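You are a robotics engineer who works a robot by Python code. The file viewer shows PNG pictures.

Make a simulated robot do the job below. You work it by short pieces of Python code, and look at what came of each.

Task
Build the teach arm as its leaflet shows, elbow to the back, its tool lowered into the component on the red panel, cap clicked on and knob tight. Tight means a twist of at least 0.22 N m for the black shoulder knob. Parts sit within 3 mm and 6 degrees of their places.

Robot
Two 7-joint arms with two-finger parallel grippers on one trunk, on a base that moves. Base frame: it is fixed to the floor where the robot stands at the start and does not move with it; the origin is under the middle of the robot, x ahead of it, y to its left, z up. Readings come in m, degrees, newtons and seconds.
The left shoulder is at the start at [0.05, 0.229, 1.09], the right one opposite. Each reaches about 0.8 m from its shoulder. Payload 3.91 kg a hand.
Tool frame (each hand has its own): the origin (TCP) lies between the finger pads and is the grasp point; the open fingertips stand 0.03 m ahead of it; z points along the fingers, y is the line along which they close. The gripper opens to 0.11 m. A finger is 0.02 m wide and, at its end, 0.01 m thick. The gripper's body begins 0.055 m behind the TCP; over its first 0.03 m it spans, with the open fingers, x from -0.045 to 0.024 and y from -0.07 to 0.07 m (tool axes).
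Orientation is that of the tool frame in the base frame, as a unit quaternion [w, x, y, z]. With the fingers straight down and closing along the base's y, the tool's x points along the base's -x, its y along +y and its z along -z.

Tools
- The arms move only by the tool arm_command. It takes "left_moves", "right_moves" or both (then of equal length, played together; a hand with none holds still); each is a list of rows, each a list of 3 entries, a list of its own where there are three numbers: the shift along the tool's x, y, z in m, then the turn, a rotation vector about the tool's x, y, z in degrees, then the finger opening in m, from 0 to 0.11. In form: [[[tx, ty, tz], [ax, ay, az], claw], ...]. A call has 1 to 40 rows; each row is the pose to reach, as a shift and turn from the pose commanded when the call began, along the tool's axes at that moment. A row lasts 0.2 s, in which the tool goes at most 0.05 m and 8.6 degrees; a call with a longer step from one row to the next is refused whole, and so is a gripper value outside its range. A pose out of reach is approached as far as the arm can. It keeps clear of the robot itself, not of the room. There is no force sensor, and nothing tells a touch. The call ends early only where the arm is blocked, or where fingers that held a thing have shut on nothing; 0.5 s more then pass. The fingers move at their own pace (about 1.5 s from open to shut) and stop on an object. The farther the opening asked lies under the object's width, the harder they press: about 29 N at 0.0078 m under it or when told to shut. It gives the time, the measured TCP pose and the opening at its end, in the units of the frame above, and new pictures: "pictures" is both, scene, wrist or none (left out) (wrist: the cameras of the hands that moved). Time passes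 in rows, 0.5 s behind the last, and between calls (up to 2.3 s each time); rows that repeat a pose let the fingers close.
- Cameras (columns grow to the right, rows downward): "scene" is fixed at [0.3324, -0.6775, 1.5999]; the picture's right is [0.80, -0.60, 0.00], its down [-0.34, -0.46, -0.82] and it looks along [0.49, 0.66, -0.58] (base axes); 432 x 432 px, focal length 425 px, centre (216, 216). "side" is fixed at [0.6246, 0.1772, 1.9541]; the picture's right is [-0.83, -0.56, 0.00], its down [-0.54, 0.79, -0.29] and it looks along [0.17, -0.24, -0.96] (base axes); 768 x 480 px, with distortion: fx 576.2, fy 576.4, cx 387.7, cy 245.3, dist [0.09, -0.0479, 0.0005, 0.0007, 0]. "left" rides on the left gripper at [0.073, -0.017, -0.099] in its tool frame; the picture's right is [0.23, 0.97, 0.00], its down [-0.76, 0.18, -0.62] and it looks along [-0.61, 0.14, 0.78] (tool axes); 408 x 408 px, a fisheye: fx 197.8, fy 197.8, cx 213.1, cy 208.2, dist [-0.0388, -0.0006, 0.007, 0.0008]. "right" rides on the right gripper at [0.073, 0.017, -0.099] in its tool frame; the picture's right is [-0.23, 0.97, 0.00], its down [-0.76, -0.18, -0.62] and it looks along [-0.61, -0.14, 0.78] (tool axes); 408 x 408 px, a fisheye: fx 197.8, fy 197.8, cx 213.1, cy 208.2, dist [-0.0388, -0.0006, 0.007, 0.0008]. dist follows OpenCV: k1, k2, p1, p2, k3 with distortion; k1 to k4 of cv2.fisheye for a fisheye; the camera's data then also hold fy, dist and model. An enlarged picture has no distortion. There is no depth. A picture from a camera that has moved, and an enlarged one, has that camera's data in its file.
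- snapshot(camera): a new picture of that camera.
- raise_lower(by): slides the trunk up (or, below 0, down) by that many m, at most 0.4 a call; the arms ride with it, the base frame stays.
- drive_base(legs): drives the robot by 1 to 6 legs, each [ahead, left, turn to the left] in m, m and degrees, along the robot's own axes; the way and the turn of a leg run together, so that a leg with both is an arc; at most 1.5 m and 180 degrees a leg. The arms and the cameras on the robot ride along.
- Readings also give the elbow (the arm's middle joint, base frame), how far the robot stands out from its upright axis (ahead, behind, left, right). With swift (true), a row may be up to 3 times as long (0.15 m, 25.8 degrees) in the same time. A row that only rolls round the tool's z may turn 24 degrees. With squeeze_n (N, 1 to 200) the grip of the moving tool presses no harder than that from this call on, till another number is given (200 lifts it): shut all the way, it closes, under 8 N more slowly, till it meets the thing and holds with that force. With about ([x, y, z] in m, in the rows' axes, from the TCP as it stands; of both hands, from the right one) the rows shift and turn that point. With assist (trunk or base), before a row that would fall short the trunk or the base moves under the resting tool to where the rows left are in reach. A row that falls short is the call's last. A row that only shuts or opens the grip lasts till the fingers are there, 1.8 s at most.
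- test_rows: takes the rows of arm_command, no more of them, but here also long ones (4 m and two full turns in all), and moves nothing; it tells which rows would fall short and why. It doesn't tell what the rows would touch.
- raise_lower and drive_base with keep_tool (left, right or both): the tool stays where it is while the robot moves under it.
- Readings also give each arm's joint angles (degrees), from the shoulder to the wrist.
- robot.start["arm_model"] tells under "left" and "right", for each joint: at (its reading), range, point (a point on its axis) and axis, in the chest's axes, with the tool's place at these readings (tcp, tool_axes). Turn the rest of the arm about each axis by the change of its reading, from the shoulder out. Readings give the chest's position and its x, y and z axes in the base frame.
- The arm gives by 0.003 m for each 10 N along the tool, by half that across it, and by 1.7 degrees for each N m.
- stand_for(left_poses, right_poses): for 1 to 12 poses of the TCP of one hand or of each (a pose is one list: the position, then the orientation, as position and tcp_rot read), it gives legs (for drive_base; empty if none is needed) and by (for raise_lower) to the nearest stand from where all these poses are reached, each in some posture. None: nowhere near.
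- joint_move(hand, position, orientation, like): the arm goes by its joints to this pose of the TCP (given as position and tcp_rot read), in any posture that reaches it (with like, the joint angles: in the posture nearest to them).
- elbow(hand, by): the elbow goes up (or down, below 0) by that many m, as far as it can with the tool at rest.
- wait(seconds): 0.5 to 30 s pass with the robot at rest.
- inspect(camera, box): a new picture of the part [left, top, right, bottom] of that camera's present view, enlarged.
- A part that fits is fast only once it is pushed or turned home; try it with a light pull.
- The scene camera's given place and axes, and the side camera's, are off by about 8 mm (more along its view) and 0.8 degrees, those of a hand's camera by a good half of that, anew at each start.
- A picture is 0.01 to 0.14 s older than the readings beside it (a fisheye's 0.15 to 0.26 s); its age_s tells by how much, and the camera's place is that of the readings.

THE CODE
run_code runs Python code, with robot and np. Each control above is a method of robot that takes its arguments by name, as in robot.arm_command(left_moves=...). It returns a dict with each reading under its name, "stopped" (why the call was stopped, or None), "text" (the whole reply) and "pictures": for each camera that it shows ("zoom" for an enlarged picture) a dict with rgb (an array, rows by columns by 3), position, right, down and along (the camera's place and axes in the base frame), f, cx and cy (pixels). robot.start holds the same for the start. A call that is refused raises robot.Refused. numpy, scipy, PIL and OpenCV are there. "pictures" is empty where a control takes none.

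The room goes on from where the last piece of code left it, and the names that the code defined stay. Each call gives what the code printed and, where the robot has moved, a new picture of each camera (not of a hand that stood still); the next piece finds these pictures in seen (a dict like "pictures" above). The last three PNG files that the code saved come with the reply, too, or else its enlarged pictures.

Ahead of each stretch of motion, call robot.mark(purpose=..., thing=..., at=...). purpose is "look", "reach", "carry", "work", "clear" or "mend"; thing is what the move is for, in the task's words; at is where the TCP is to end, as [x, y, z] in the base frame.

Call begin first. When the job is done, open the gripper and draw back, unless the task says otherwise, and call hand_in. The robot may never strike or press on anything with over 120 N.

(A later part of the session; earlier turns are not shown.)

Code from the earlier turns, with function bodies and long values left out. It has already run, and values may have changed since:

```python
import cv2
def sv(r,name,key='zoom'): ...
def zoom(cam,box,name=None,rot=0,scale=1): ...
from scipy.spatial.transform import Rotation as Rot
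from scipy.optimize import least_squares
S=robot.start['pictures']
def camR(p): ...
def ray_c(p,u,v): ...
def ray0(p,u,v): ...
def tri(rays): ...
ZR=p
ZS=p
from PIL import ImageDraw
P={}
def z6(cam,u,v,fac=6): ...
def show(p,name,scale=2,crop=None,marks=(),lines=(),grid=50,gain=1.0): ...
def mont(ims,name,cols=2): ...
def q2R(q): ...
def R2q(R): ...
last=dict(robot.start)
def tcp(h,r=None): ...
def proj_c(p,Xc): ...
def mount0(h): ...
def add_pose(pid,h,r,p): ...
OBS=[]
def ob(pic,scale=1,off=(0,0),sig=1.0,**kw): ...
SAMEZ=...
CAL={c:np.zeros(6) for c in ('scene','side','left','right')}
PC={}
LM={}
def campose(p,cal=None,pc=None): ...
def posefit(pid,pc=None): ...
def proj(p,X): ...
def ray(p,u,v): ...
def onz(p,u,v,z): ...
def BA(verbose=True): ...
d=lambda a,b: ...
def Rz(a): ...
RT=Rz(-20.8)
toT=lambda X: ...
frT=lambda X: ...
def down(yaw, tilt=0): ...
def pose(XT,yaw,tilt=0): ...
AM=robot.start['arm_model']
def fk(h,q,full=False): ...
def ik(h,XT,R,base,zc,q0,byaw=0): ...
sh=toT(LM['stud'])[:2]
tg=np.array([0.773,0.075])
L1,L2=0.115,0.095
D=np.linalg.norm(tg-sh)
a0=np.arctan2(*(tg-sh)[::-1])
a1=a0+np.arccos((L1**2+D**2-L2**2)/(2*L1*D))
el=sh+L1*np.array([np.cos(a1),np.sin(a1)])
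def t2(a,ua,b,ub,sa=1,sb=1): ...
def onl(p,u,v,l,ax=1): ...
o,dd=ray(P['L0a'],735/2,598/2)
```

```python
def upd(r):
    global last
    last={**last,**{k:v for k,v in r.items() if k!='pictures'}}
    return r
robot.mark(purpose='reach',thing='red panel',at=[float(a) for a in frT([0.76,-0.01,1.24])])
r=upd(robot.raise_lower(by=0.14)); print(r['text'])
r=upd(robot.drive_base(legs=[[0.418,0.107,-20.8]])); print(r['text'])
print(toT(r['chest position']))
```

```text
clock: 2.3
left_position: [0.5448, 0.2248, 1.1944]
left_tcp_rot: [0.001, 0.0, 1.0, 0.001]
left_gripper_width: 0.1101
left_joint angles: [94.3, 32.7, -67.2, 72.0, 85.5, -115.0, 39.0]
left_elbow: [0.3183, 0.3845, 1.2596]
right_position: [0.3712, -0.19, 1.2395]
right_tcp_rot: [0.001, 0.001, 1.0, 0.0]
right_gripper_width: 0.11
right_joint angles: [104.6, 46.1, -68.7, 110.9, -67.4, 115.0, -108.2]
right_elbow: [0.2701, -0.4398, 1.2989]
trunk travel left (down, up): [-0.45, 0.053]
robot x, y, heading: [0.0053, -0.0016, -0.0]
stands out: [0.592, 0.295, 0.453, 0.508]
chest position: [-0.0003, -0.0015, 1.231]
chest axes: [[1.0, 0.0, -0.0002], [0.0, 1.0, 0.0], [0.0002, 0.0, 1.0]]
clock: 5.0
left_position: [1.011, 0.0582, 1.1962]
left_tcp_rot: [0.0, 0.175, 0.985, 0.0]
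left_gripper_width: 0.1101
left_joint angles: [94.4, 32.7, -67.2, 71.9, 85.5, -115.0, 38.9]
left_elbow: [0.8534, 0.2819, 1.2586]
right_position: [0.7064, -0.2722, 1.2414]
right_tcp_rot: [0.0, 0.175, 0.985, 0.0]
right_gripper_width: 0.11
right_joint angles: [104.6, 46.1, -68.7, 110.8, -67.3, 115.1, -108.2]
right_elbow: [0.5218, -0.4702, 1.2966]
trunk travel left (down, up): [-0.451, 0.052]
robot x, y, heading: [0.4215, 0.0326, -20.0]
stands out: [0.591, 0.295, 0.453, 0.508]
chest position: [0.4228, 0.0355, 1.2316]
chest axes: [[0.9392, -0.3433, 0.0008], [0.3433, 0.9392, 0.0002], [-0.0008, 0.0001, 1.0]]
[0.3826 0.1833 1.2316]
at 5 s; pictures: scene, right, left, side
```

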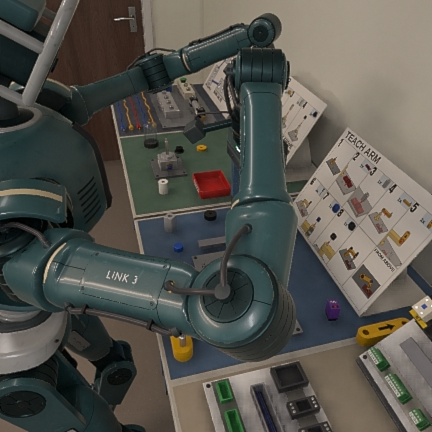

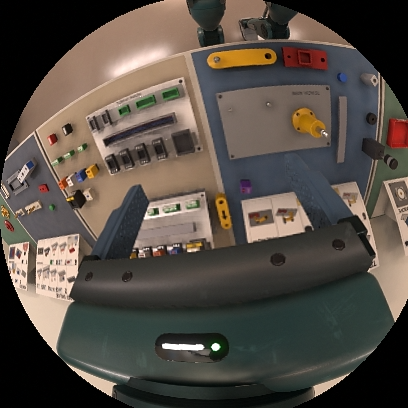

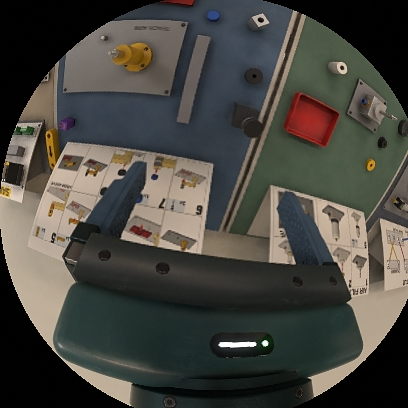

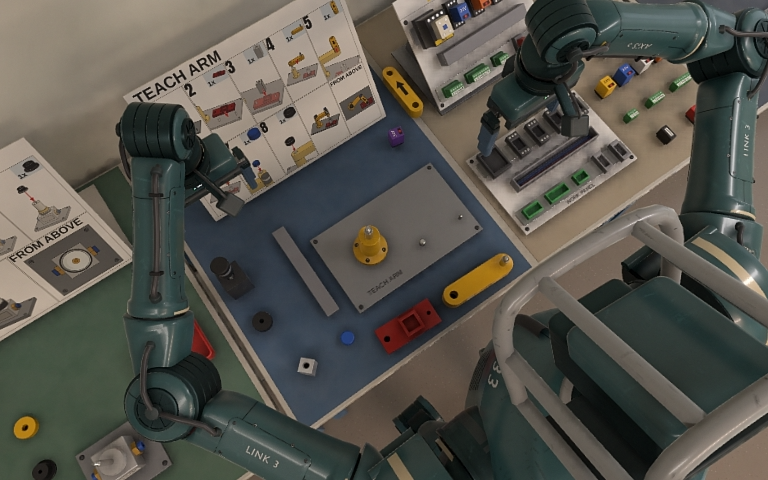

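```python
CUR={}
def newpose(h,pid):
    r=robot.snapshot(camera=h); p=dict(r['pictures'][h]); p['cam']=h; p['pose']=pid
    add_pose(pid,h,last,p); P[pid]=p; CUR[h]=pid; return p
def look(cam,X,fac=6,name=None):
    b=S[cam] if cam in('scene','side') else P[CUR[cam]]
    u,v=proj(b,X)[0]; p=z6(cam,u,v,fac)
    if cam in CUR: p['pose']=CUR[cam]
    if name: P[name]=p
    return p
TILES={}
def survey(cam,names,fn,half=40,sc=3,cols=5,fac=6):
    ims=[];TILES[fn]=[]
    for n in names:
        key=(CUR[cam] if cam in CUR else cam+str(last['clock']))+'_'+n
        p=look(cam,LM[n],fac,key); u,v=proj(p,LM[n])[0]; x0,y0=int(round(u))-half,int(round(v))-half
        im=show(p,None,sc,(x0,y0,x0+2*half,y0+2*half),gain=1.3); ImageDraw.Draw(im).text((3,3),n+' f%d'%p['f'],fill=(0,255,0)); ims.append(im); TILES[fn].append((key,n,x0,y0,sc,2*half*sc,cols))
    mont(ims,fn,cols)
def rd(fn,sig=1.0,**kw):
    for k,(key,n,x0,y0,sc,w,cols) in enumerate(TILES[fn]):
        if n in kw:
            u,v=kw[n]; u-=(k%cols)*w; v-=(k//cols)*w; assert 0<=u<=w and 0<=v<=w,n
            OBS.append((key,n,x0+u/sc,y0+v/sc,sig))
newpose('right','R1');newpose('left','L1')
survey('right',['sc1','sc2','sc3','sc4','p1','p2','stud','rbig','rsm','l1h','l1p','l2a','l2b','pdot','cap','nsc','atip','comp'],'a.png')
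survey('left',['sc1','sc2','sc4','p1','stud','cap','comp','knob','tool','pdot'],'b.png')
```

```text
at 5 s; pictures: a.png, b.png
```

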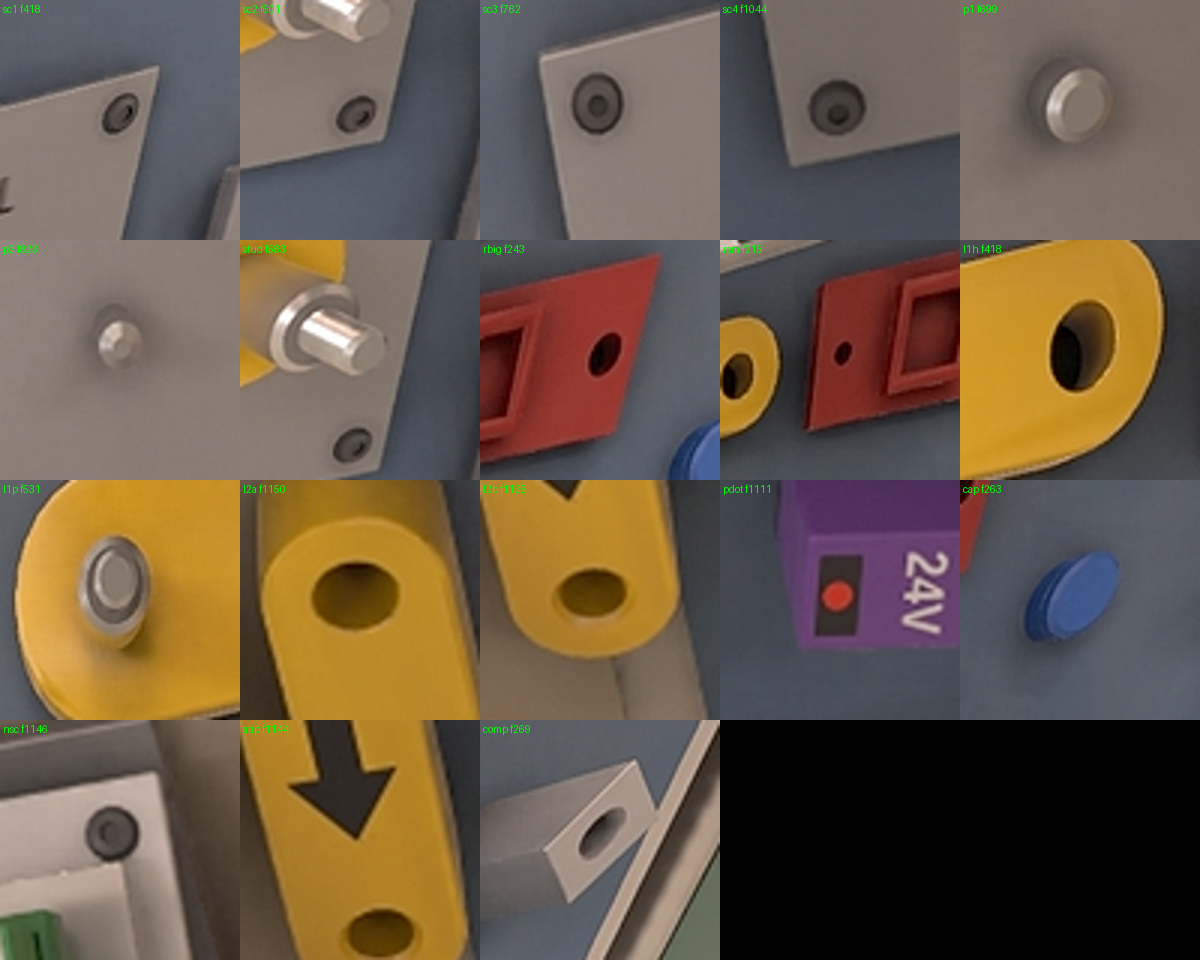

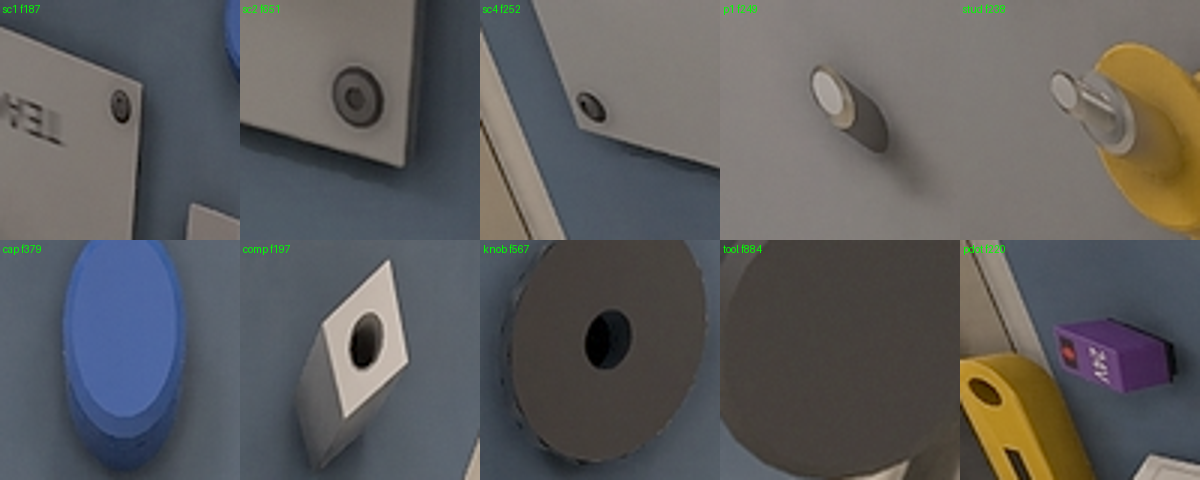

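```python
rd('a.png',sc1=(124,113),sc2=(360,117),sc3=(597.5,105),sc4=(838,114),p1=(1080.5,106),p2=(120,346),stud=(365,355),rbig=(604.5,354.5),rsm=(843.5,352.5),l1h=(1083,347),l1p=(116,581),l2a=(355.5,596),l2b=(594,596),pdot=(838,596),cap=(1086,592),nsc=(112,833),atip=(357,841),comp=(603,831))
rd('b.png',sc1=(119,103),sc2=(356,99),sc4=(587,104),p1=(826,91),stud=(1064,89),comp=(366,342),knob=(608,340),pdot=(1068.5,351))
BA(False)
for n in ['c1','c3','p1','p2','stud','rbig','rsm','l1h','comp','tool']: print(n,toT(LM[n]))
```

```text
rms 0.42 bad []
scene [4.5 7.  1.7] [-0.8   0.39 -0.83] sd [2.1 2.1 2.7]
side [-0.4 -0.3  7.4] [ 0.53 -0.14  0.38] sd [3.2 3.  3. ]
left [ 4.  -2.   0.4] [-0.1  -0.18  0.22] sd [2.6 2.6 2.3]
right [-1.1  3.6  2.1] [-0.01  0.03  0.04] sd [2.  2.2 2.3]
sd p1 [2.2599 2.2731 2.6099]
c1 [0.7273 0.3128 0.861 ]
c3 [0.7266 0.0135 0.861 ]
p1 [0.7716 0.132  0.8794]
p2 [0.7712 0.0379 0.879 ]
stud [0.8214 0.2232 0.9933]
rbig [0.6565 0.2987 0.8629]
rsm [0.6512 0.2046 0.8629]
l1h [0.6496 0.1473 0.8811]
comp [0.6973 0.448  0.9025]
tool [0.9127 0.4735 0.994 ]
at 5 s; pictures: none, as the robot has not moved
```

```python
from scipy.spatial.transform import Slerp
CMD={'right':[posefit('R1')[0].copy(),None,0.11],'left':[posefit('L1')[0].copy(),None,0.11]}
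for h,k in (('right','R1'),('left','L1')): CMD[h][1]=posefit(k)[1].copy()
def path(h,wps,v=0.04,w=7.5,blend=0.03,nmin=2,start=None,ease=True):
    """wps: (XT, R or None, opening or None); rounded corners, eased ends"""
    t,R,g=start or CMD[h]; K=[(t,R,g)]
    for X,R2,g2 in wps: K.append((frT(X),K[-1][1] if R2 is None else R2,K[-1][2] if g2 is None else g2))
    T=np.array([k[0] for k in K]); Rs=Rot.from_matrix([k[1] for k in K]); G=np.array([k[2] for k in K])
    vs=np.broadcast_to(v,(len(K)-1,))
    dur=[max(np.linalg.norm(T[i+1]-T[i])/vs[i],np.degrees((Rs[i+1]*Rs[i].inv()).magnitude())/w,1e-3) for i in range(len(K)-1)]
    s=np.concatenate([[0],np.cumsum(dur)]); tot=s[-1]
    n=max(nmin,int(np.ceil(tot+(1.5 if ease else 0))))
    sp=np.ones(n)
    if ease and n>=4: sp[0]=0.5;sp[-1]=0.3;sp[-2]=0.7
    u=np.minimum(np.cumsum(sp)/sp.sum()*tot,tot); sl=Slerp(s,Rs); out=[]
    for x in u:
        b=min(blend/max(vs),x,tot-x); xs=np.linspace(x-b,x+b,9)
        out.append((np.array([np.interp(xs,s,T[:,j]).mean() for j in range(3)]),sl(x).as_matrix(),float(np.interp(x,s,G))))
    return out
def rows(h,pl):
    t,R,g=CMD[h]
    return [[[float(a) for a in R.T@(X-t)],[float(a) for a in Rot.from_matrix(R.T@R2).as_rotvec(degrees=True)],float(min(max(g2,0),0.11))] for X,R2,g2 in pl]
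def state(h):
    t,R=tcp(h); e=Rot.from_matrix(RT.T@R@CMD[h][1].T@RT).as_rotvec(degrees=True)
    print(h,'t',last['clock'],'cmd',toT(CMD[h][0]),'read-cmd mm',(toT(t-CMD[h][0])*1000).round(1),'rot',e.round(2),'grip',last[h+'_gripper_width'],'q',last[h+'_joint angles'],'elbow',toT(last[h+'_elbow']).round(2),'chest z',last['chest position'][2])
def run(plans,**kw):
    n=max(len(p) for p in plans.values()); plans={h:p+[p[-1]]*(n-len(p)) for h,p in plans.items()}
    for i in range(0,n,40):
        r=upd(robot.arm_command(**{h+'_moves':rows(h,p[i:i+40]) for h,p in plans.items()},**kw))
        for h,p in plans.items(): CMD[h]=list(p[min(i+40,n)-1])
        if r['stopped']: print('STOPPED',r['stopped'],r['text']); break
    for h in plans: state(h)
    return r
def test(h,pl): print(robot.test_rows(**{h+'_moves':rows(h,pl if len(pl)<=40 else [pl[i] for i in np.linspace(0,len(pl)-1,40).astype(int)])})['text'])
def mark(p,thing,XT): robot.mark(purpose=p,thing=thing,at=[float(a) for a in frT(XT)])
pl=path('right',[([0.66,0.23,1.03],down(-85),0.08),([0.654,0.25,0.93],down(-93),0.075),([0.654,0.25,0.884],None,None),([0.654,0.25,0.95],None,None),([0.771,0.085,0.95],down(-90),None)])
print(len(pl)); test('right',pl)
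ims=[]
for h in ('right','left'):
    t,R=posefit(CUR[h])
    for s in (-1,1):
        p=look(h,t+R@[0,s*0.055,0.02],5,f'{CUR[h]}_f{s}')
        pts=[t+R@[x,s*y,0.03] for x in(-.01,.01) for y in (.055,.065)]
        ims.append(show(p,None,1.5,marks=proj(p,pts),gain=1.5))
mont(ims,'a.png')
```

```text
24
every row is in reach
at 5 s; pictures: scene, side, a.png
```

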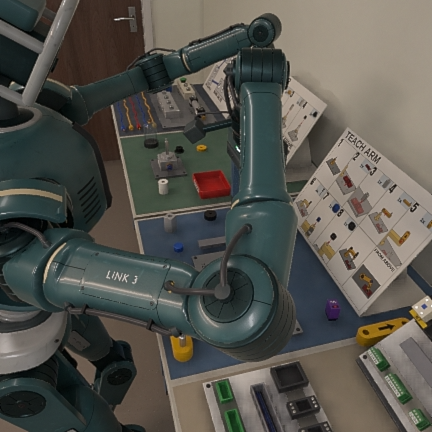

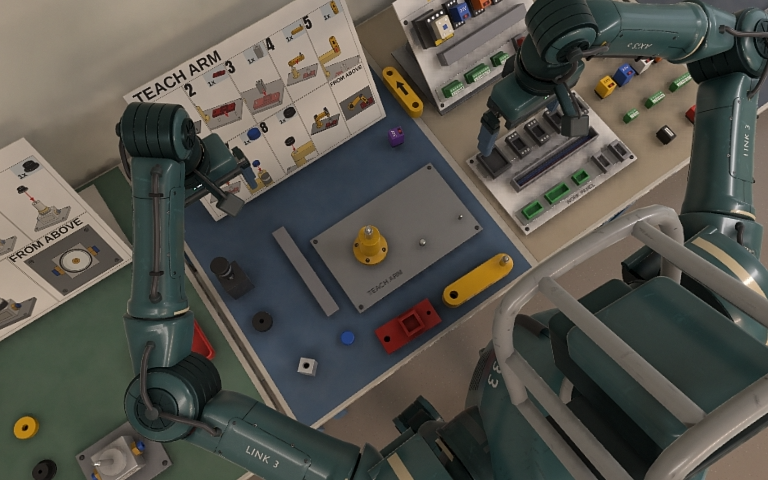

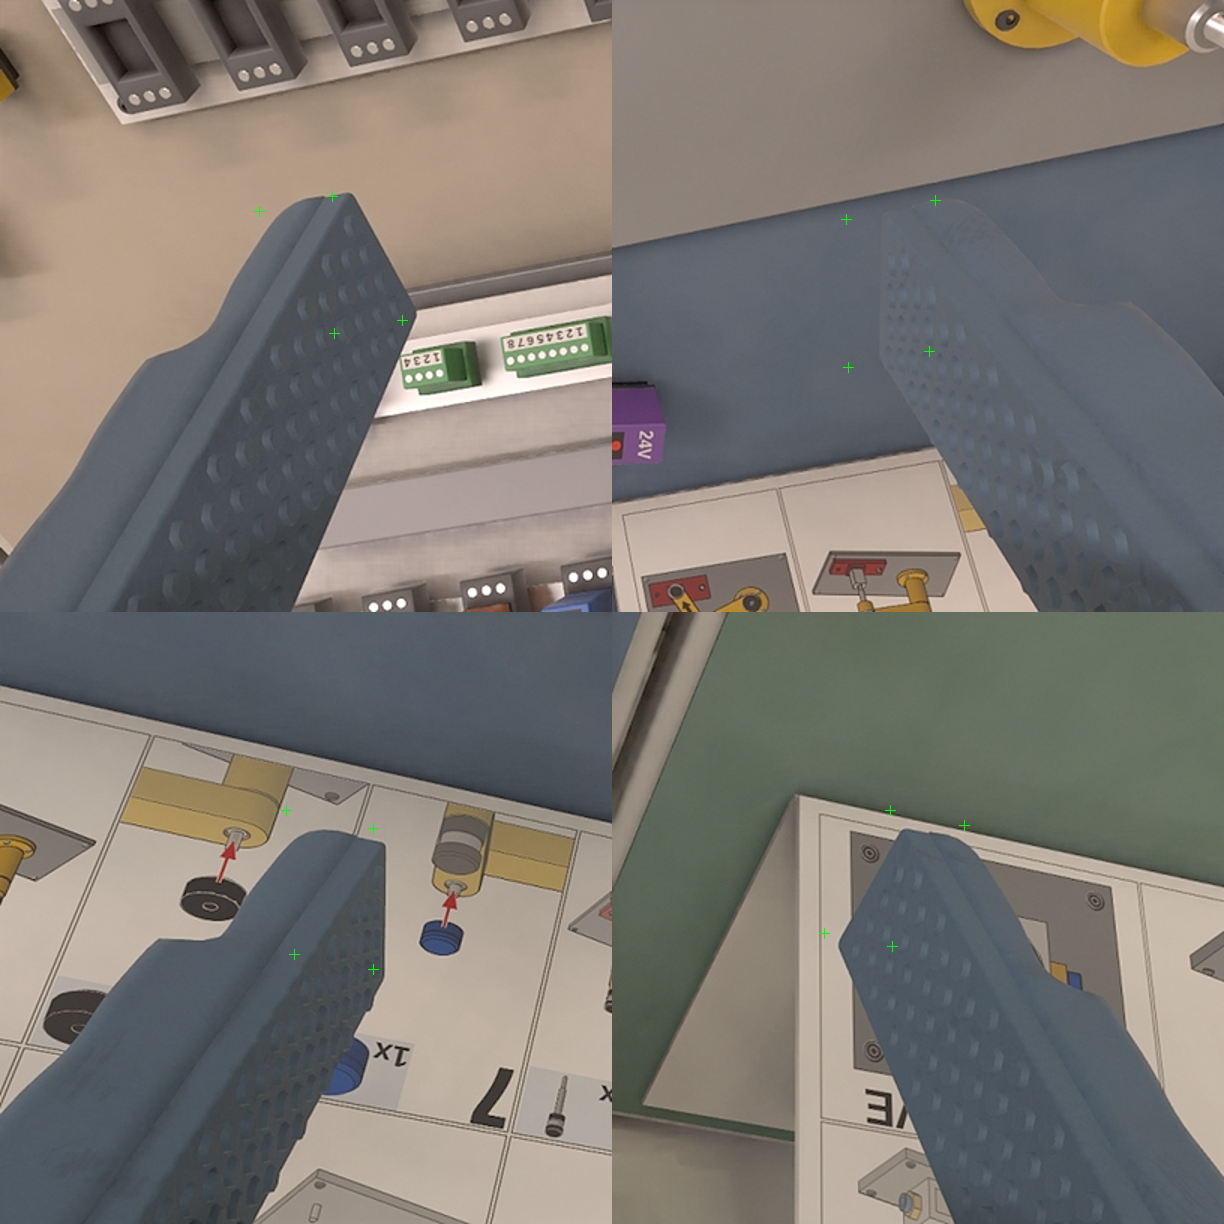

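```python
TOBS=[]
for pic,s,a,b in [('R1_f-1',-1,(353,193),(417,316)),('R1_f1',1,(269,211),(268,358)),('L1_f-1',-1,(385,231),(384,367)),('L1_f1',1,(291,217),(226,333))]:
    TOBS.append((pic,np.array([.01,s*.055,.03]),np.array(a)/1.5,2.5)); TOBS.append((pic,np.array([-.01,s*.055,.03]),np.array(b)/1.5,2.5))
from scipy.sparse import lil_matrix
def BA(verbose=False):
    names=sorted({o[1] for o in OBS}); 
    names=[n for n in names if len({(P[o[0]]['cam'],P[o[0]].get('pose')) for o in OBS if o[1]==n})>1]
    obs=[o for o in OBS if o[1] in names]
    for n in names:
        if n not in LM: LM[n]=tri([ray(P[o[0]],o[2],o[3]) for o in obs if o[1]==n])[0]
    cams=list(CAL); pids=sorted({P[o[0]]['pose'] for o in obs if 'pose' in P[o[0]]})
    x0=np.concatenate([CAL[c] for c in cams]+[PC.get(k,np.zeros(6)) for k in pids]+[LM[n] for n in names])
    idx={n:i for i,n in enumerate(names)}; grp={}
    for o in obs: grp.setdefault((P[o[0]]['cam'],P[o[0]].get('pose')),[]).append(o)
    G=[(P[os[0][0]],os,[idx[a[1]] for a in os],np.array([[(a[2]-P[a[0]]['cx'])/P[a[0]]['f'],(a[3]-P[a[0]]['cy'])/P[a[0]]['f']] for a in os]),np.array([[P[a[0]]['f']/a[4]] for a in os])) for os in grp.values()]
    def un(x):
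        cal={c:x[6*i:6*i+6] for i,c in enumerate(cams)}; k=24
        pc={q:x[k+6*i:k+6*i+6] for i,q in enumerate(pids)}; k+=6*len(pids)
        return cal,pc,x[k:].reshape(-1,3)
    def res(x):
        cal,pc,L=un(x); out=[]
        for p,os,ii,xy,w in G:
            o,R=campose(p,cal,pc); Xc=(L[ii]-o)@R
            out.append(((Xc[:,:2]/Xc[:,2:]-xy)*w).ravel())
        for pic,X,uv,sg in TOBS:
            p=P[pic]; m,Rm=mount0(p['cam']); c=cal[p['cam']]
            out.append((proj_c(p,(X-m-c[:3])@(Rm@cv2.Rodrigues(c[3:])[0]))[0]-uv)/sg)
        for c in cams:
            s=1 if c in('scene','side') else 0.55
            out.append(cal[c]/(s*np.array([.006]*3+[np.radians(.5)]*3)))
        for q in pids: out.append(pc[q]/np.array([.0006]*3+[.001]*3))
        for g in SAMEZ:
            z=np.array([L[idx[n],2] for n in g if n in idx])
            if len(z)>1: out.append((z-z.mean())/0.0001)
        return np.concatenate(out)
    sol=least_squares(res,x0,x_scale=0.001,loss='soft_l1',f_scale=2.0,max_nfev=25)
    cal,pc,L=un(sol.x); CAL.update(cal); PC.update(pc)
    for n in names: LM[n]=L[idx[n]]
    cov=np.linalg.inv(sol.jac.T@sol.jac); sd=np.sqrt(np.diag(cov)); _,_,SL=un(sd)
    r=res(sol.x);k=0;bad=[]
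    for g in G:
        for a in g[1]:
            if np.hypot(*r[k:k+2])>2: bad.append((a[0],a[1],(r[k:k+2]*a[4]).round(1).tolist()))
            k+=2
    print('rms',np.sqrt(np.mean(r[:k]**2)).round(2),'bad',bad,'finger res',r[k:k+2*len(TOBS)].round(1))
    for i,c in enumerate(cams): print(c,(CAL[c][:3]*1000).round(1),np.degrees(CAL[c][3:]).round(2),'sd',(sd[6*i:6*i+3]*1000).round(1))
    print('sd p1',SL[idx['p1']]*1000)
BA()
for n in ['c1','c3','p1','p2','stud','rbig','rsm','l1h','comp','tool','hB0']: print(n,toT(LM[n]))
for h,k in (('right','R1'),('left','L1')): CMD[h][:2]=[a.copy() for a in posefit(k)]
rc=toT(np.mean([LM[k] for k in('rA','rB','rC','rD')],0)); v=toT(LM['rbig']-LM['rsm']); ryaw=np.degrees(np.arctan2(v[1],v[0]))-180; print(rc,ryaw)
mark('reach','red panel',[rc[0],rc[1],0.885])
r=run({'right':path('right',[([0.66,0.24,1.04],down(-85),0.08),([rc[0],rc[1],0.93],down(ryaw),0.075)])})
newpose('right','R2')
```

```text
rms 0.42 bad [] finger res [-0.6 -0.7  0.8  0.2 -0.3 -0.  -0.4  1.   0.2 -0.5  0.2  0.8  0.4 -1.  -0.5  0.6]
scene [5.2 4.  0.2] [-0.78  0.31 -0.84] sd [1.7 1.6 1.8]
side [ 0.4 -2.7  6.1] [ 0.51 -0.08  0.32] sd [2.6 2.1 1.9]
left [ 4.8 -3.6  1.8] [-0.1  -0.21  0.09] sd [0.5 0.4 0.5]
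right [-2.  -0.   3.4] [0.03 0.14 0.05] sd [0.4 0.4 0.6]
sd p1 [0.8862 0.6692 1.1726]
c1 [0.7276 0.3102 0.8603]
c3 [0.7272 0.011  0.8603]
p1 [0.7721 0.1295 0.8787]
p2 [0.7718 0.0355 0.8782]
stud [0.8219 0.2208 0.9922]
rbig [0.6569 0.296  0.8622]
rsm [0.6517 0.202  0.8622]
l1h [0.6502 0.1447 0.8804]
comp [0.6975 0.4453 0.9019]
tool [0.9127 0.471  0.9932]
hB0 [0.8907 0.4491 0.8511]
[0.6543 0.2489 0.8622] -93.15530387026556
right t 8.6 cmd [0.6543 0.2489 0.93  ] read-cmd mm [ 0.1  0.8 -0.4] rot [-0.02  0.16  0.13] grip 0.0767 q [92.9, -2.4, -113.3, 109.7, -95.3, 66.9, 26.3] elbow [ 0.75 -0.01  1.24] chest z 1.2308
at 9 s; pictures: scene, right, side
```

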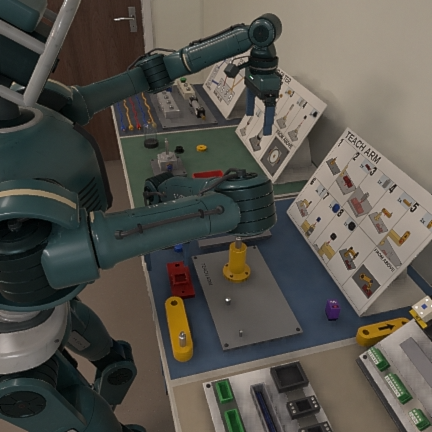

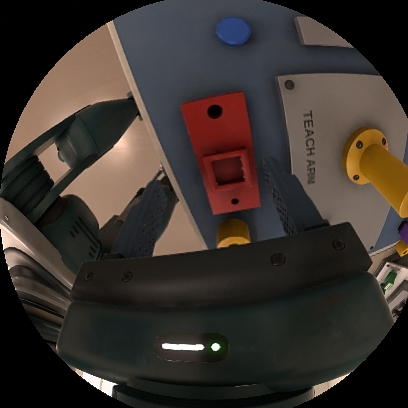

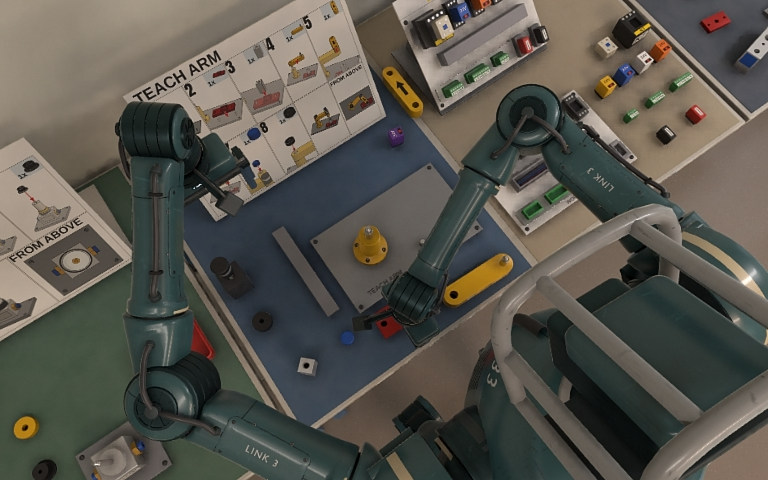

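```python
survey('right',['sc1','c1','rA','rB','rC','rD','rbig','rsm','f2','f3'],'a.png',half=60,sc=2)
p=look('right',LM['rbig']*.5+LM['rsm']*.5,2.6,'R2_red'); show(p,'b.png',2,marks=proj(p,[LM[k] for k in('rA','rB','rC','rD','rbig','rsm')]),gain=1.4)
t,R=posefit('R2'); p=look('scene',t+R@[0,0,.03],6,'c_R2'); show(p,'c.png',2,marks=proj(p,[t+R@[x,y*0.0383,.03] for x in(-.01,.01) for y in(-1,1)]),gain=1.4)
```

```text
at 9 s; pictures: a.png, b.png, c.png
```

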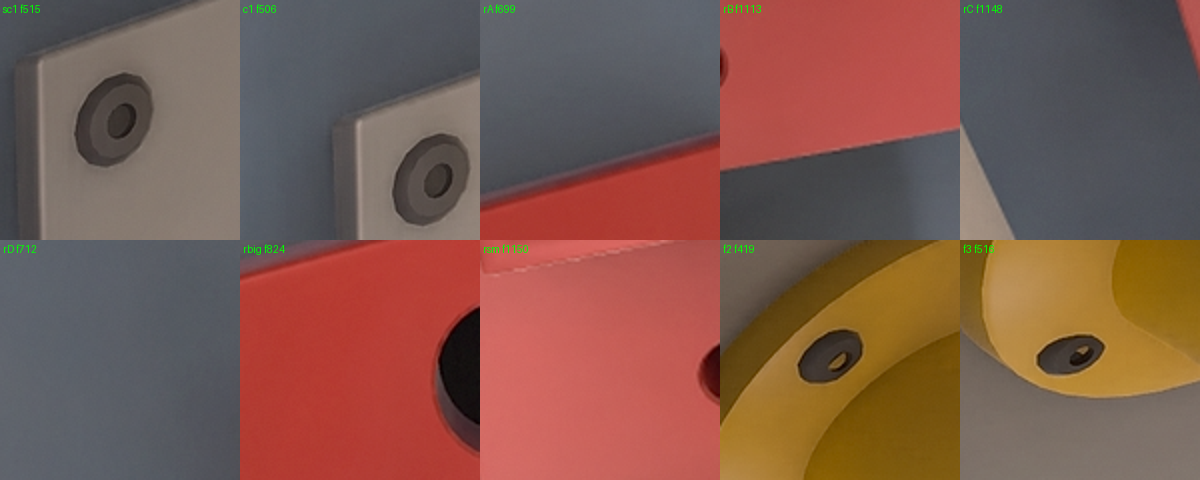

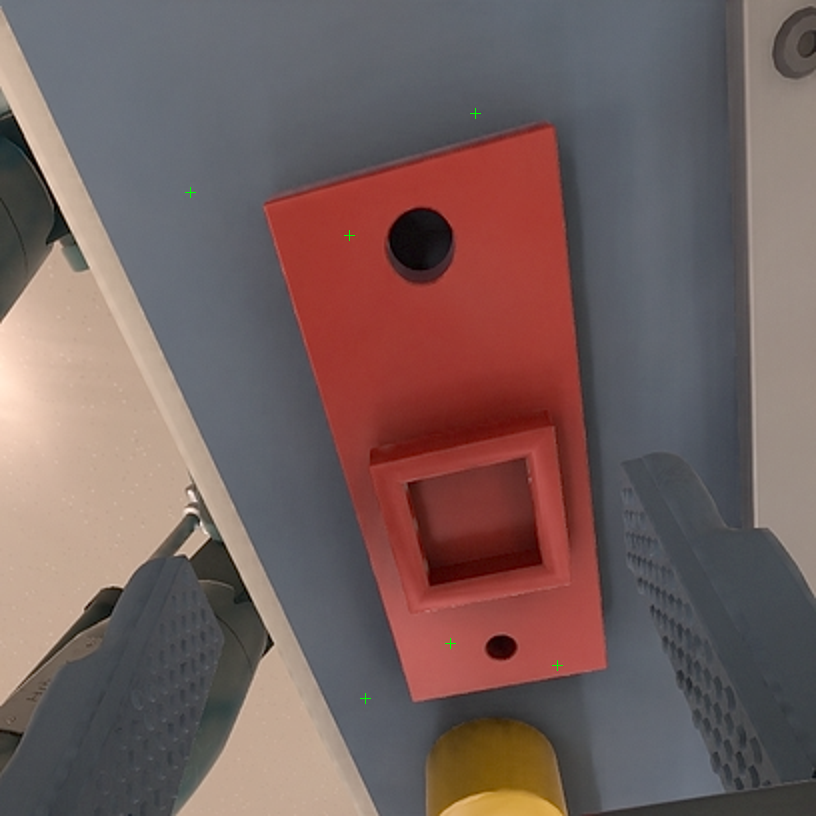

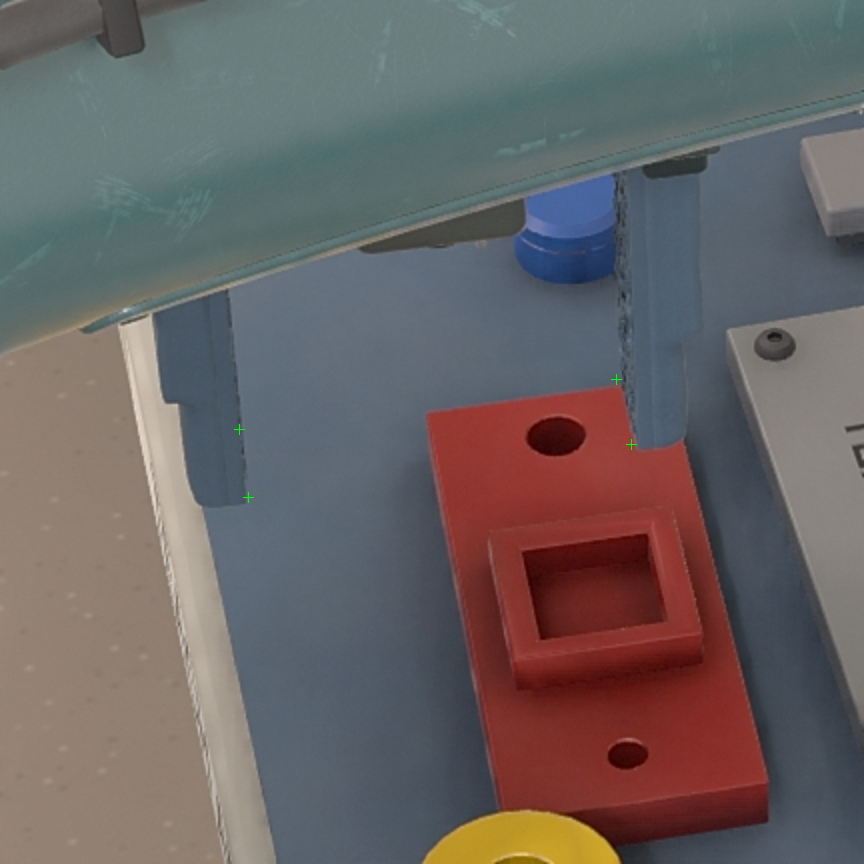

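```python
rd('a.png',sig=1.5,sc1=(122,121),c1=(357,119),f2=(838,360),f3=(1080,356))
BA()
zr=LM['rbig'][2]
RP={k:onz(P['R2_red'],u/2,v/2,zr) for k,(u,v) in dict(rA=(555,126),rD=(267,206),rC=(414,701),rB=(606,668),rbig=(420.5,246),rsm=(501,647)).items()}
for k in RP: print(k,toT(RP[k]),toT(LM[k]))
for k,(u,v) in dict(rD=(427,413),rbig=(555.5,436),rsm=(628,753),rB=(768,782)).items(): print(k,toT(onz(P['c_R2'],u/2,v/2,zr)))
print(np.linalg.norm(RP['rbig']-RP['rsm']),np.linalg.norm(LM['p1']-LM['p2']))
for a,b in [((407,483),(522,551)),((528,458),(648,534)),((430,586),(540,641)),((543,564),(668,623)),((412,612),(514,657))]: print(t2('R2_red',a,'c_R2',b,2,2))
print('pose-cmd',toT(posefit('R2')[0]-CMD['right'][0])*1000)
def zof(p,u,v,X):
    o,d=ray(p,u,v); s=((X-o)[:2]@d[:2])/(d[:2]@d[:2]); return (o+s*d)[2]
print('mat z',zof(P['c_R2'],768/2,820/2,RP['rB']))
p=look('side',LM['l1h'],3); show(p,'a.png',1.3,marks=proj(p,[LM[k] for k in('l1h','l1p','p2','sc3')]))
```

```text
rms 0.43 bad [] finger res [-0.6 -0.7  0.9  0.2 -0.3 -0.  -0.4  0.9  0.2 -0.5  0.2  0.8  0.5 -1.  -0.4  0.6]
scene [5.3 3.8 0.3] [-0.79  0.31 -0.84] sd [1.7 1.6 1.8]
side [ 0.3 -2.5  6.2] [ 0.51 -0.08  0.31] sd [2.6 2.1 1.8]
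left [ 4.8 -3.6  1.8] [-0.1  -0.2   0.09] sd [0.5 0.4 0.5]
right [-2.  -0.   3.3] [0.04 0.13 0.05] sd [0.4 0.4 0.5]
sd p1 [0.5939 0.5653 1.0051]
rA [0.6955 0.302  0.862 ] [0.683  0.3075 0.862 ]
rD [0.6442 0.3045 0.862 ] [0.632  0.3103 0.862 ]
rC [0.6375 0.1858 0.862 ] [0.6255 0.1906 0.862 ]
rB [0.6886 0.1827 0.862 ] [0.6766 0.1873 0.862 ]
rbig [0.6688 0.2908 0.862 ] [0.6569 0.2961 0.862 ]
rsm [0.6638 0.197  0.862 ] [0.6517 0.202  0.862 ]
rD [0.6592 0.2982 0.862 ]
rbig [0.6842 0.2843 0.862 ]
rsm [0.6801 0.1905 0.862 ]
rB [0.7051 0.176  0.862 ]
0.09392649419424506 0.09406858452137057
(array([0.662 , 0.2479, 0.8677]), 8.05)
(array([0.6879, 0.2459, 0.8664]), 8.13)
(array([0.6603, 0.2216, 0.8675]), 8.38)
(array([0.6864, 0.2196, 0.8664]), 8.15)
(array([0.6544, 0.217 , 0.8693]), 8.17)
pose-cmd [ 0.0558  0.9019 -0.3258]
mat z 0.8480079157968172
at 9 s; pictures: a.png
```

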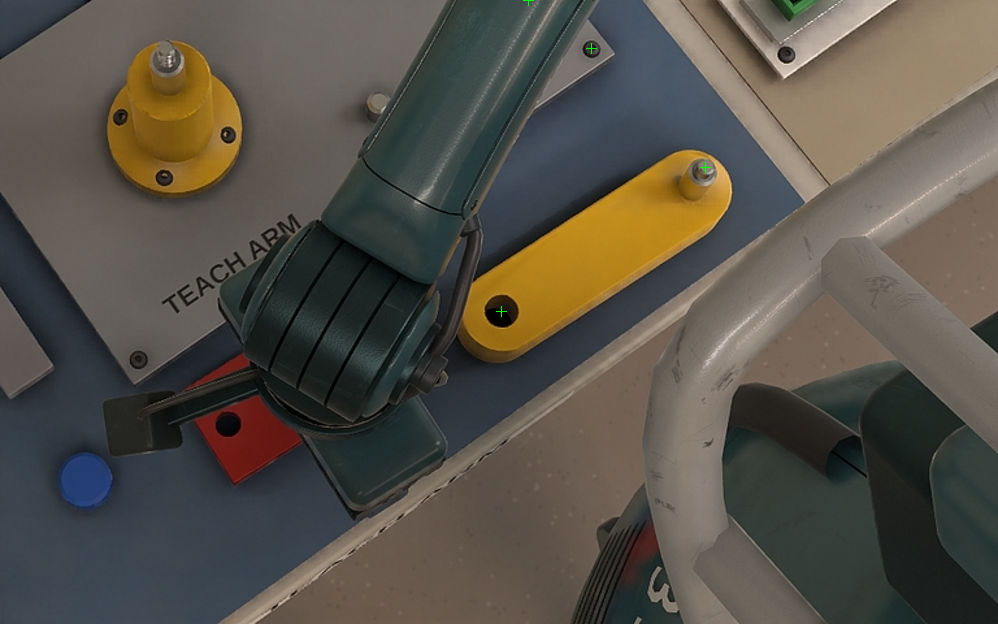

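```python
X=frT([0.682,0.237,0.862])
p=look('right',X,2.6,'R2_red'); show(p,'a.png',2,gain=1.4); print(p['age_s'])
p=look('scene',X,6,'c_R2'); show(p,'b.png',2,gain=1.4); print(p['age_s'])
print(robot.snapshot(camera='side')['text'])
```

```text
0.173
0.027
taken
at 9 s; pictures: a.png, b.png
```

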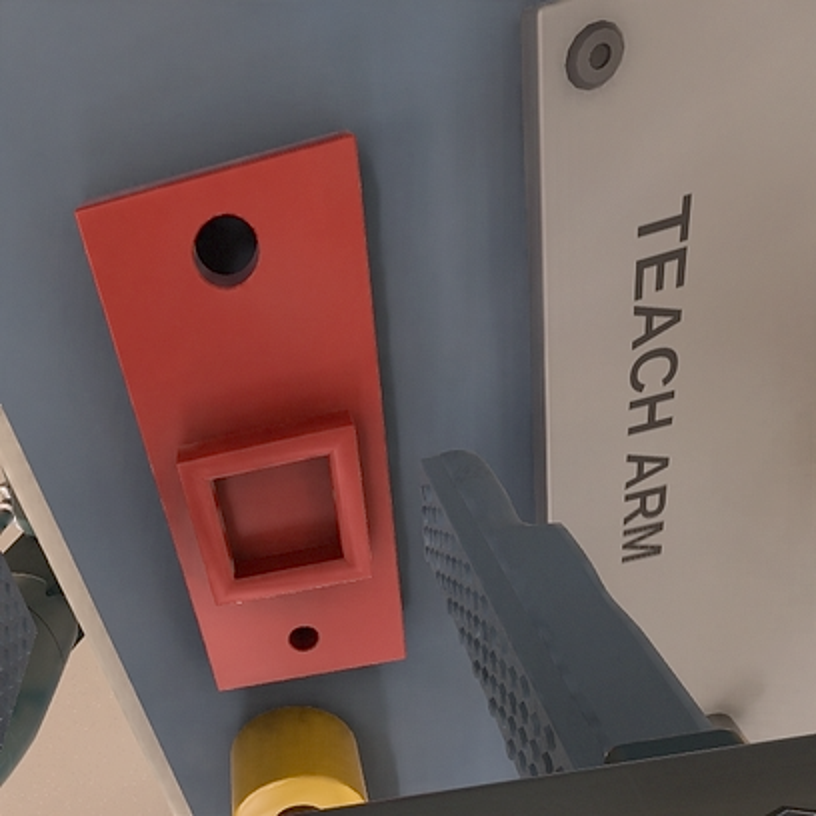

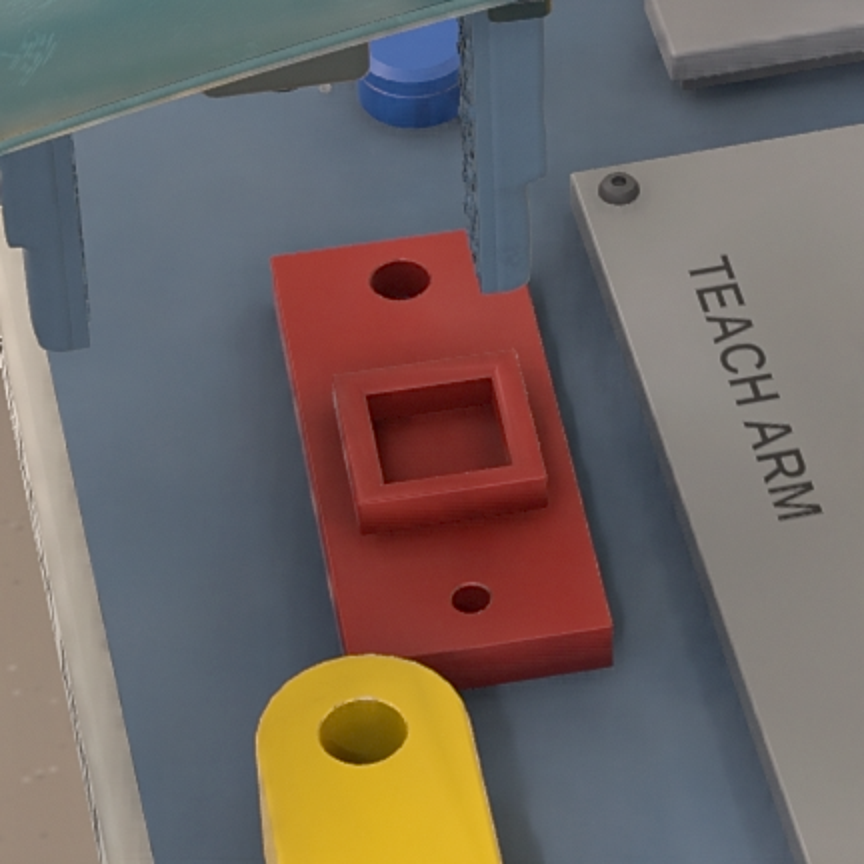

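```python
r=upd(robot.wait(seconds=0.8)); state('right'); newpose('right','R3')
p=look('right',X,2.6,'R3_red'); show(p,'a.png',2,gain=1.4)
p=look('scene',X,6,'c_R3'); show(p,'b.png',2,gain=1.4)
```

```text
right t 9.4 cmd [0.6543 0.2489 0.93  ] read-cmd mm [-0.2  0.5 -0.3] rot [-0.02  0.16  0.13] grip 0.0767 q [92.9, -2.4, -113.3, 109.8, -95.3, 66.9, 26.3] elbow [ 0.75 -0.01  1.24] chest z 1.2308
at 9 s; pictures: scene, side, a.png, b.png
```

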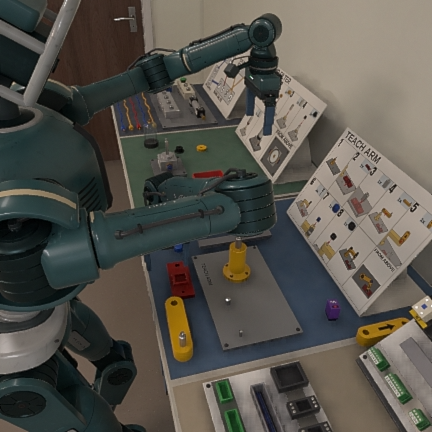

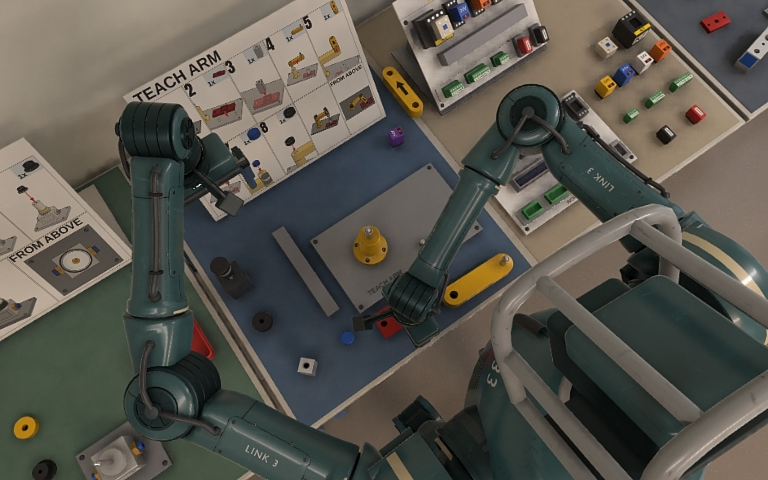

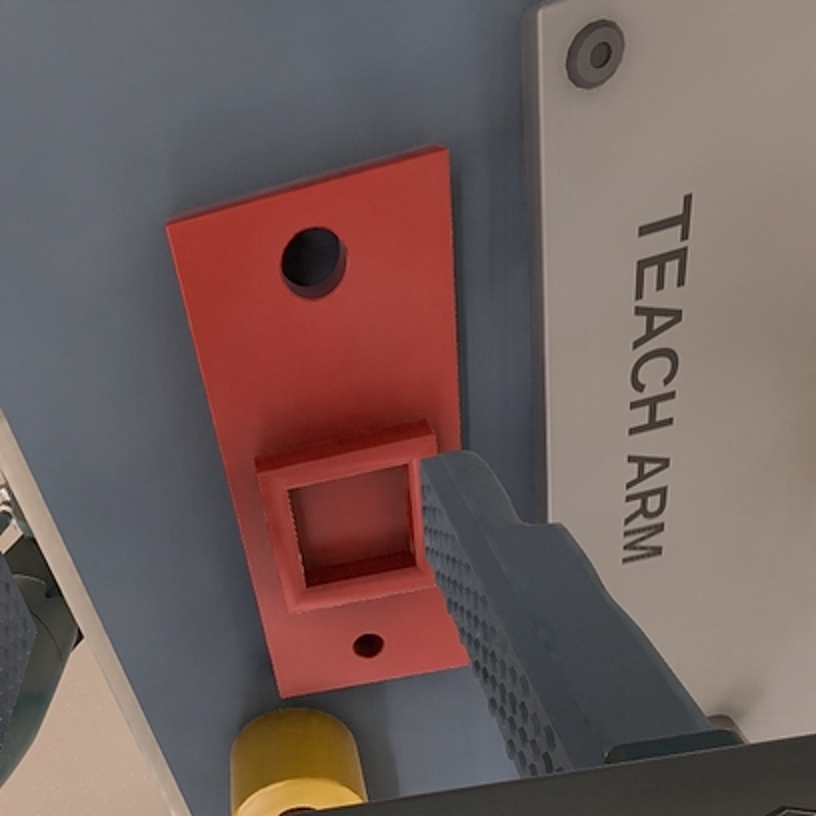

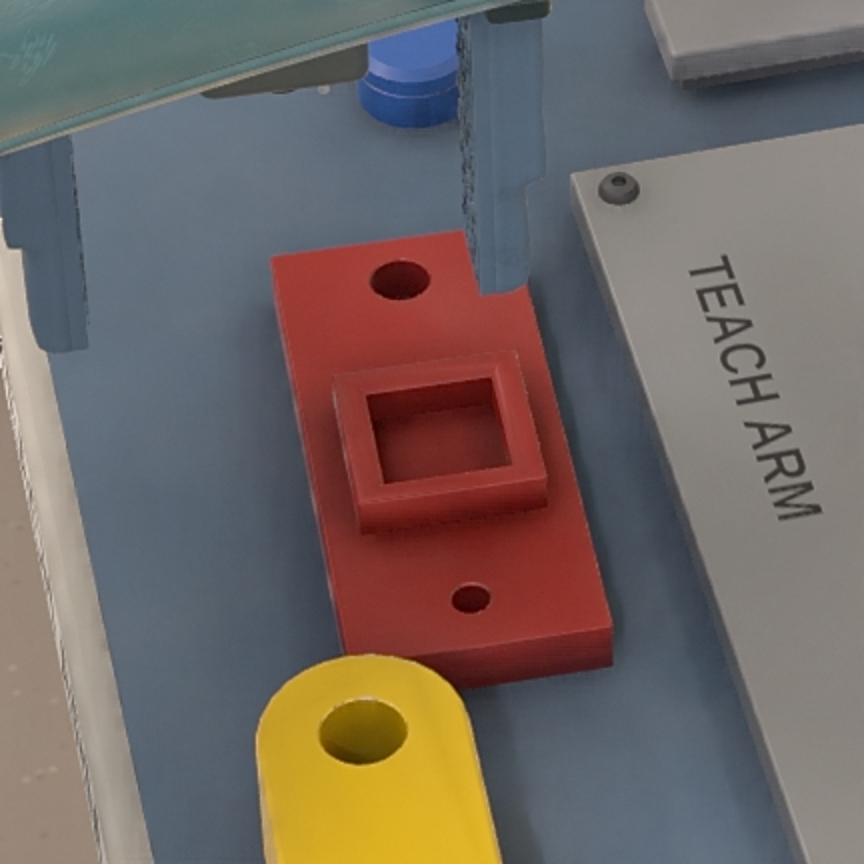

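```python
ob('R3_red',2,sig=0.7,qA=(448,151),qD=(167,226),qC=(281,697),qbig=(314,263.5),qsm=(368.5,646),sc1=(600.5,55),c1=(541,8),sD=(288,490),sA=(407,464),sC=(305,587),sB=(417,566))
ob('c_R3',2,qD=(271,257),qbig=(400,280),qsm=(471.5,597),qB=(612,626),sD=(366,395),sA=(492,378),sC=(384,485),sB=(512,467))
SAMEZ+= [['qD','qbig','qsm','rbig'],['sA','sB','sC','sD']]
BA()
for k in('qD','qbig','qsm','sA','sB','sC','sD','c1','c3','p1','p2'): print(k,toT(LM[k]))
qB=onz(P['c_R3'],306,313,LM['qbig'][2]); qA=onz(P['R3_red'],224,75.5,LM['qbig'][2]); print(toT(qA),toT(qB),'mat',zof(P['c_R3'],306,665/2,qB))
print('pose-cmd',toT(posefit('R3')[0]-CMD['right'][0])*1000)
print('plate bottom',zof(P['c_pins'],150,398,LM['c3']),zof(P['c_c4'],174,303,LM['c4']))
```

```text
rms 0.41 bad [] finger res [-0.6 -0.7  0.8  0.2 -0.3 -0.  -0.4  1.   0.2 -0.5  0.2  0.8  0.4 -1.  -0.5  0.6]
scene [5.4 4.  0.3] [-0.79  0.3  -0.83] sd [1.7 1.5 1.8]
side [ 0.4 -2.8  6.1] [ 0.5  -0.08  0.31] sd [2.6 2.1 1.8]
left [ 4.8 -3.6  1.8] [-0.08 -0.21  0.09] sd [0.5 0.4 0.5]
right [-2.  -0.1  3.4] [0.04 0.15 0.06] sd [0.4 0.4 0.5]
sd p1 [0.5132 0.5182 0.9207]
qD [0.6592 0.2979 0.8625]
qbig [0.6842 0.2841 0.8625]
qsm [0.6797 0.1902 0.8625]
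sA [0.6952 0.2422 0.8701]
sB [0.694  0.2162 0.87  ]
sC [0.6678 0.2177 0.87  ]
sD [0.6694 0.2435 0.8701]
c1 [0.7275 0.3103 0.8603]
c3 [0.7271 0.011  0.8603]
p1 [0.7719 0.1295 0.8787]
p2 [0.7717 0.0355 0.8783]
[0.7106 0.2952 0.8625] [0.7049 0.1758 0.8625] mat 0.8514667611268377
pose-cmd [-0.0874  0.7363 -0.5379]
plate bottom 0.851619947505942 0.8522935181208738
at 9 s; pictures: none, as the robot has not moved
```

```python
def grip(h,g,**kw):
    t,R,_=CMD[h]; return run({h:[(t,R,g)]},**kw)
CMD['right'][0]=CMD['right'][0]+frT([0,0.0006,-0.0004])
rc=toT((LM['qbig']+LM['qsm'])/2); v=toT(LM['qbig']-LM['qsm']); ryaw=np.degrees(np.arctan2(v[1],v[0]))-180
mark('reach','red panel',[rc[0],rc[1],0.884])
run({'right':path('right',[([rc[0],rc[1],0.912],down(ryaw),0.058),([rc[0],rc[1],0.884],None,None)],v=[0.014,0.01],blend=0.006)})
grip('right',0.0)
pc_=toT((LM['p1']+LM['p2'])/2); v=toT(LM['p1']-LM['p2']); pyaw=np.degrees(np.arctan2(v[1],v[0]))-180; print(pc_,pyaw)
if 0.046<last['right_gripper_width']<0.054:
    mark('carry','red panel',[pc_[0],pc_[1],0.893])
    run({'right':path('right',[([rc[0],rc[1],0.935],None,None),([pc_[0],pc_[1],0.938],down(pyaw),None),([pc_[0],pc_[1],0.917],None,None)],v=[0.025,0.035,0.015],blend=0.02)})
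newpose('right','R4')
p=look('right',frT([pc_[0],pc_[1],0.895]),2.1,'R4_red'); show(p,'a.png',2,gain=1.4)
p=look('scene',frT([pc_[0],pc_[1],0.885]),5,'c_R4'); show(p,'b.png',2,gain=1.4)
```

```text
right t 11.1 cmd [0.682  0.2371 0.884 ] read-cmd mm [ 0.6  0.9 -0.9] rot [-0.09  0.07  0.27] grip 0.0583 q [88.8, -0.7, -118.8, 104.2, -98.9, 62.5, 20.6] elbow [ 0.75 -0.02  1.21] chest z 1.2313
right t 12.1 cmd [0.682  0.2371 0.884 ] read-cmd mm [ 1.2  0.8 -0.8] rot [-0.09  0.07  0.27] grip 0.0513 q [88.8, -0.7, -118.8, 104.1, -98.9, 62.5, 20.5] elbow [ 0.75 -0.02  1.22] chest z 1.2313
[0.7718 0.0825 0.8785] -90.16973247220766
right t 14.6 cmd [0.7718 0.0825 0.917 ] read-cmd mm [-0.9 -0.6 -1.9] rot [-0.07 -0.09 -0.06] grip 0.0513 q [96.5, 28.5, -121.6, 110.9, -95.2, 61.4, -6.8] elbow [ 0.72 -0.18  1.25] chest z 1.2306
at 15 s; pictures: scene, right, side, a.png, b.png
```

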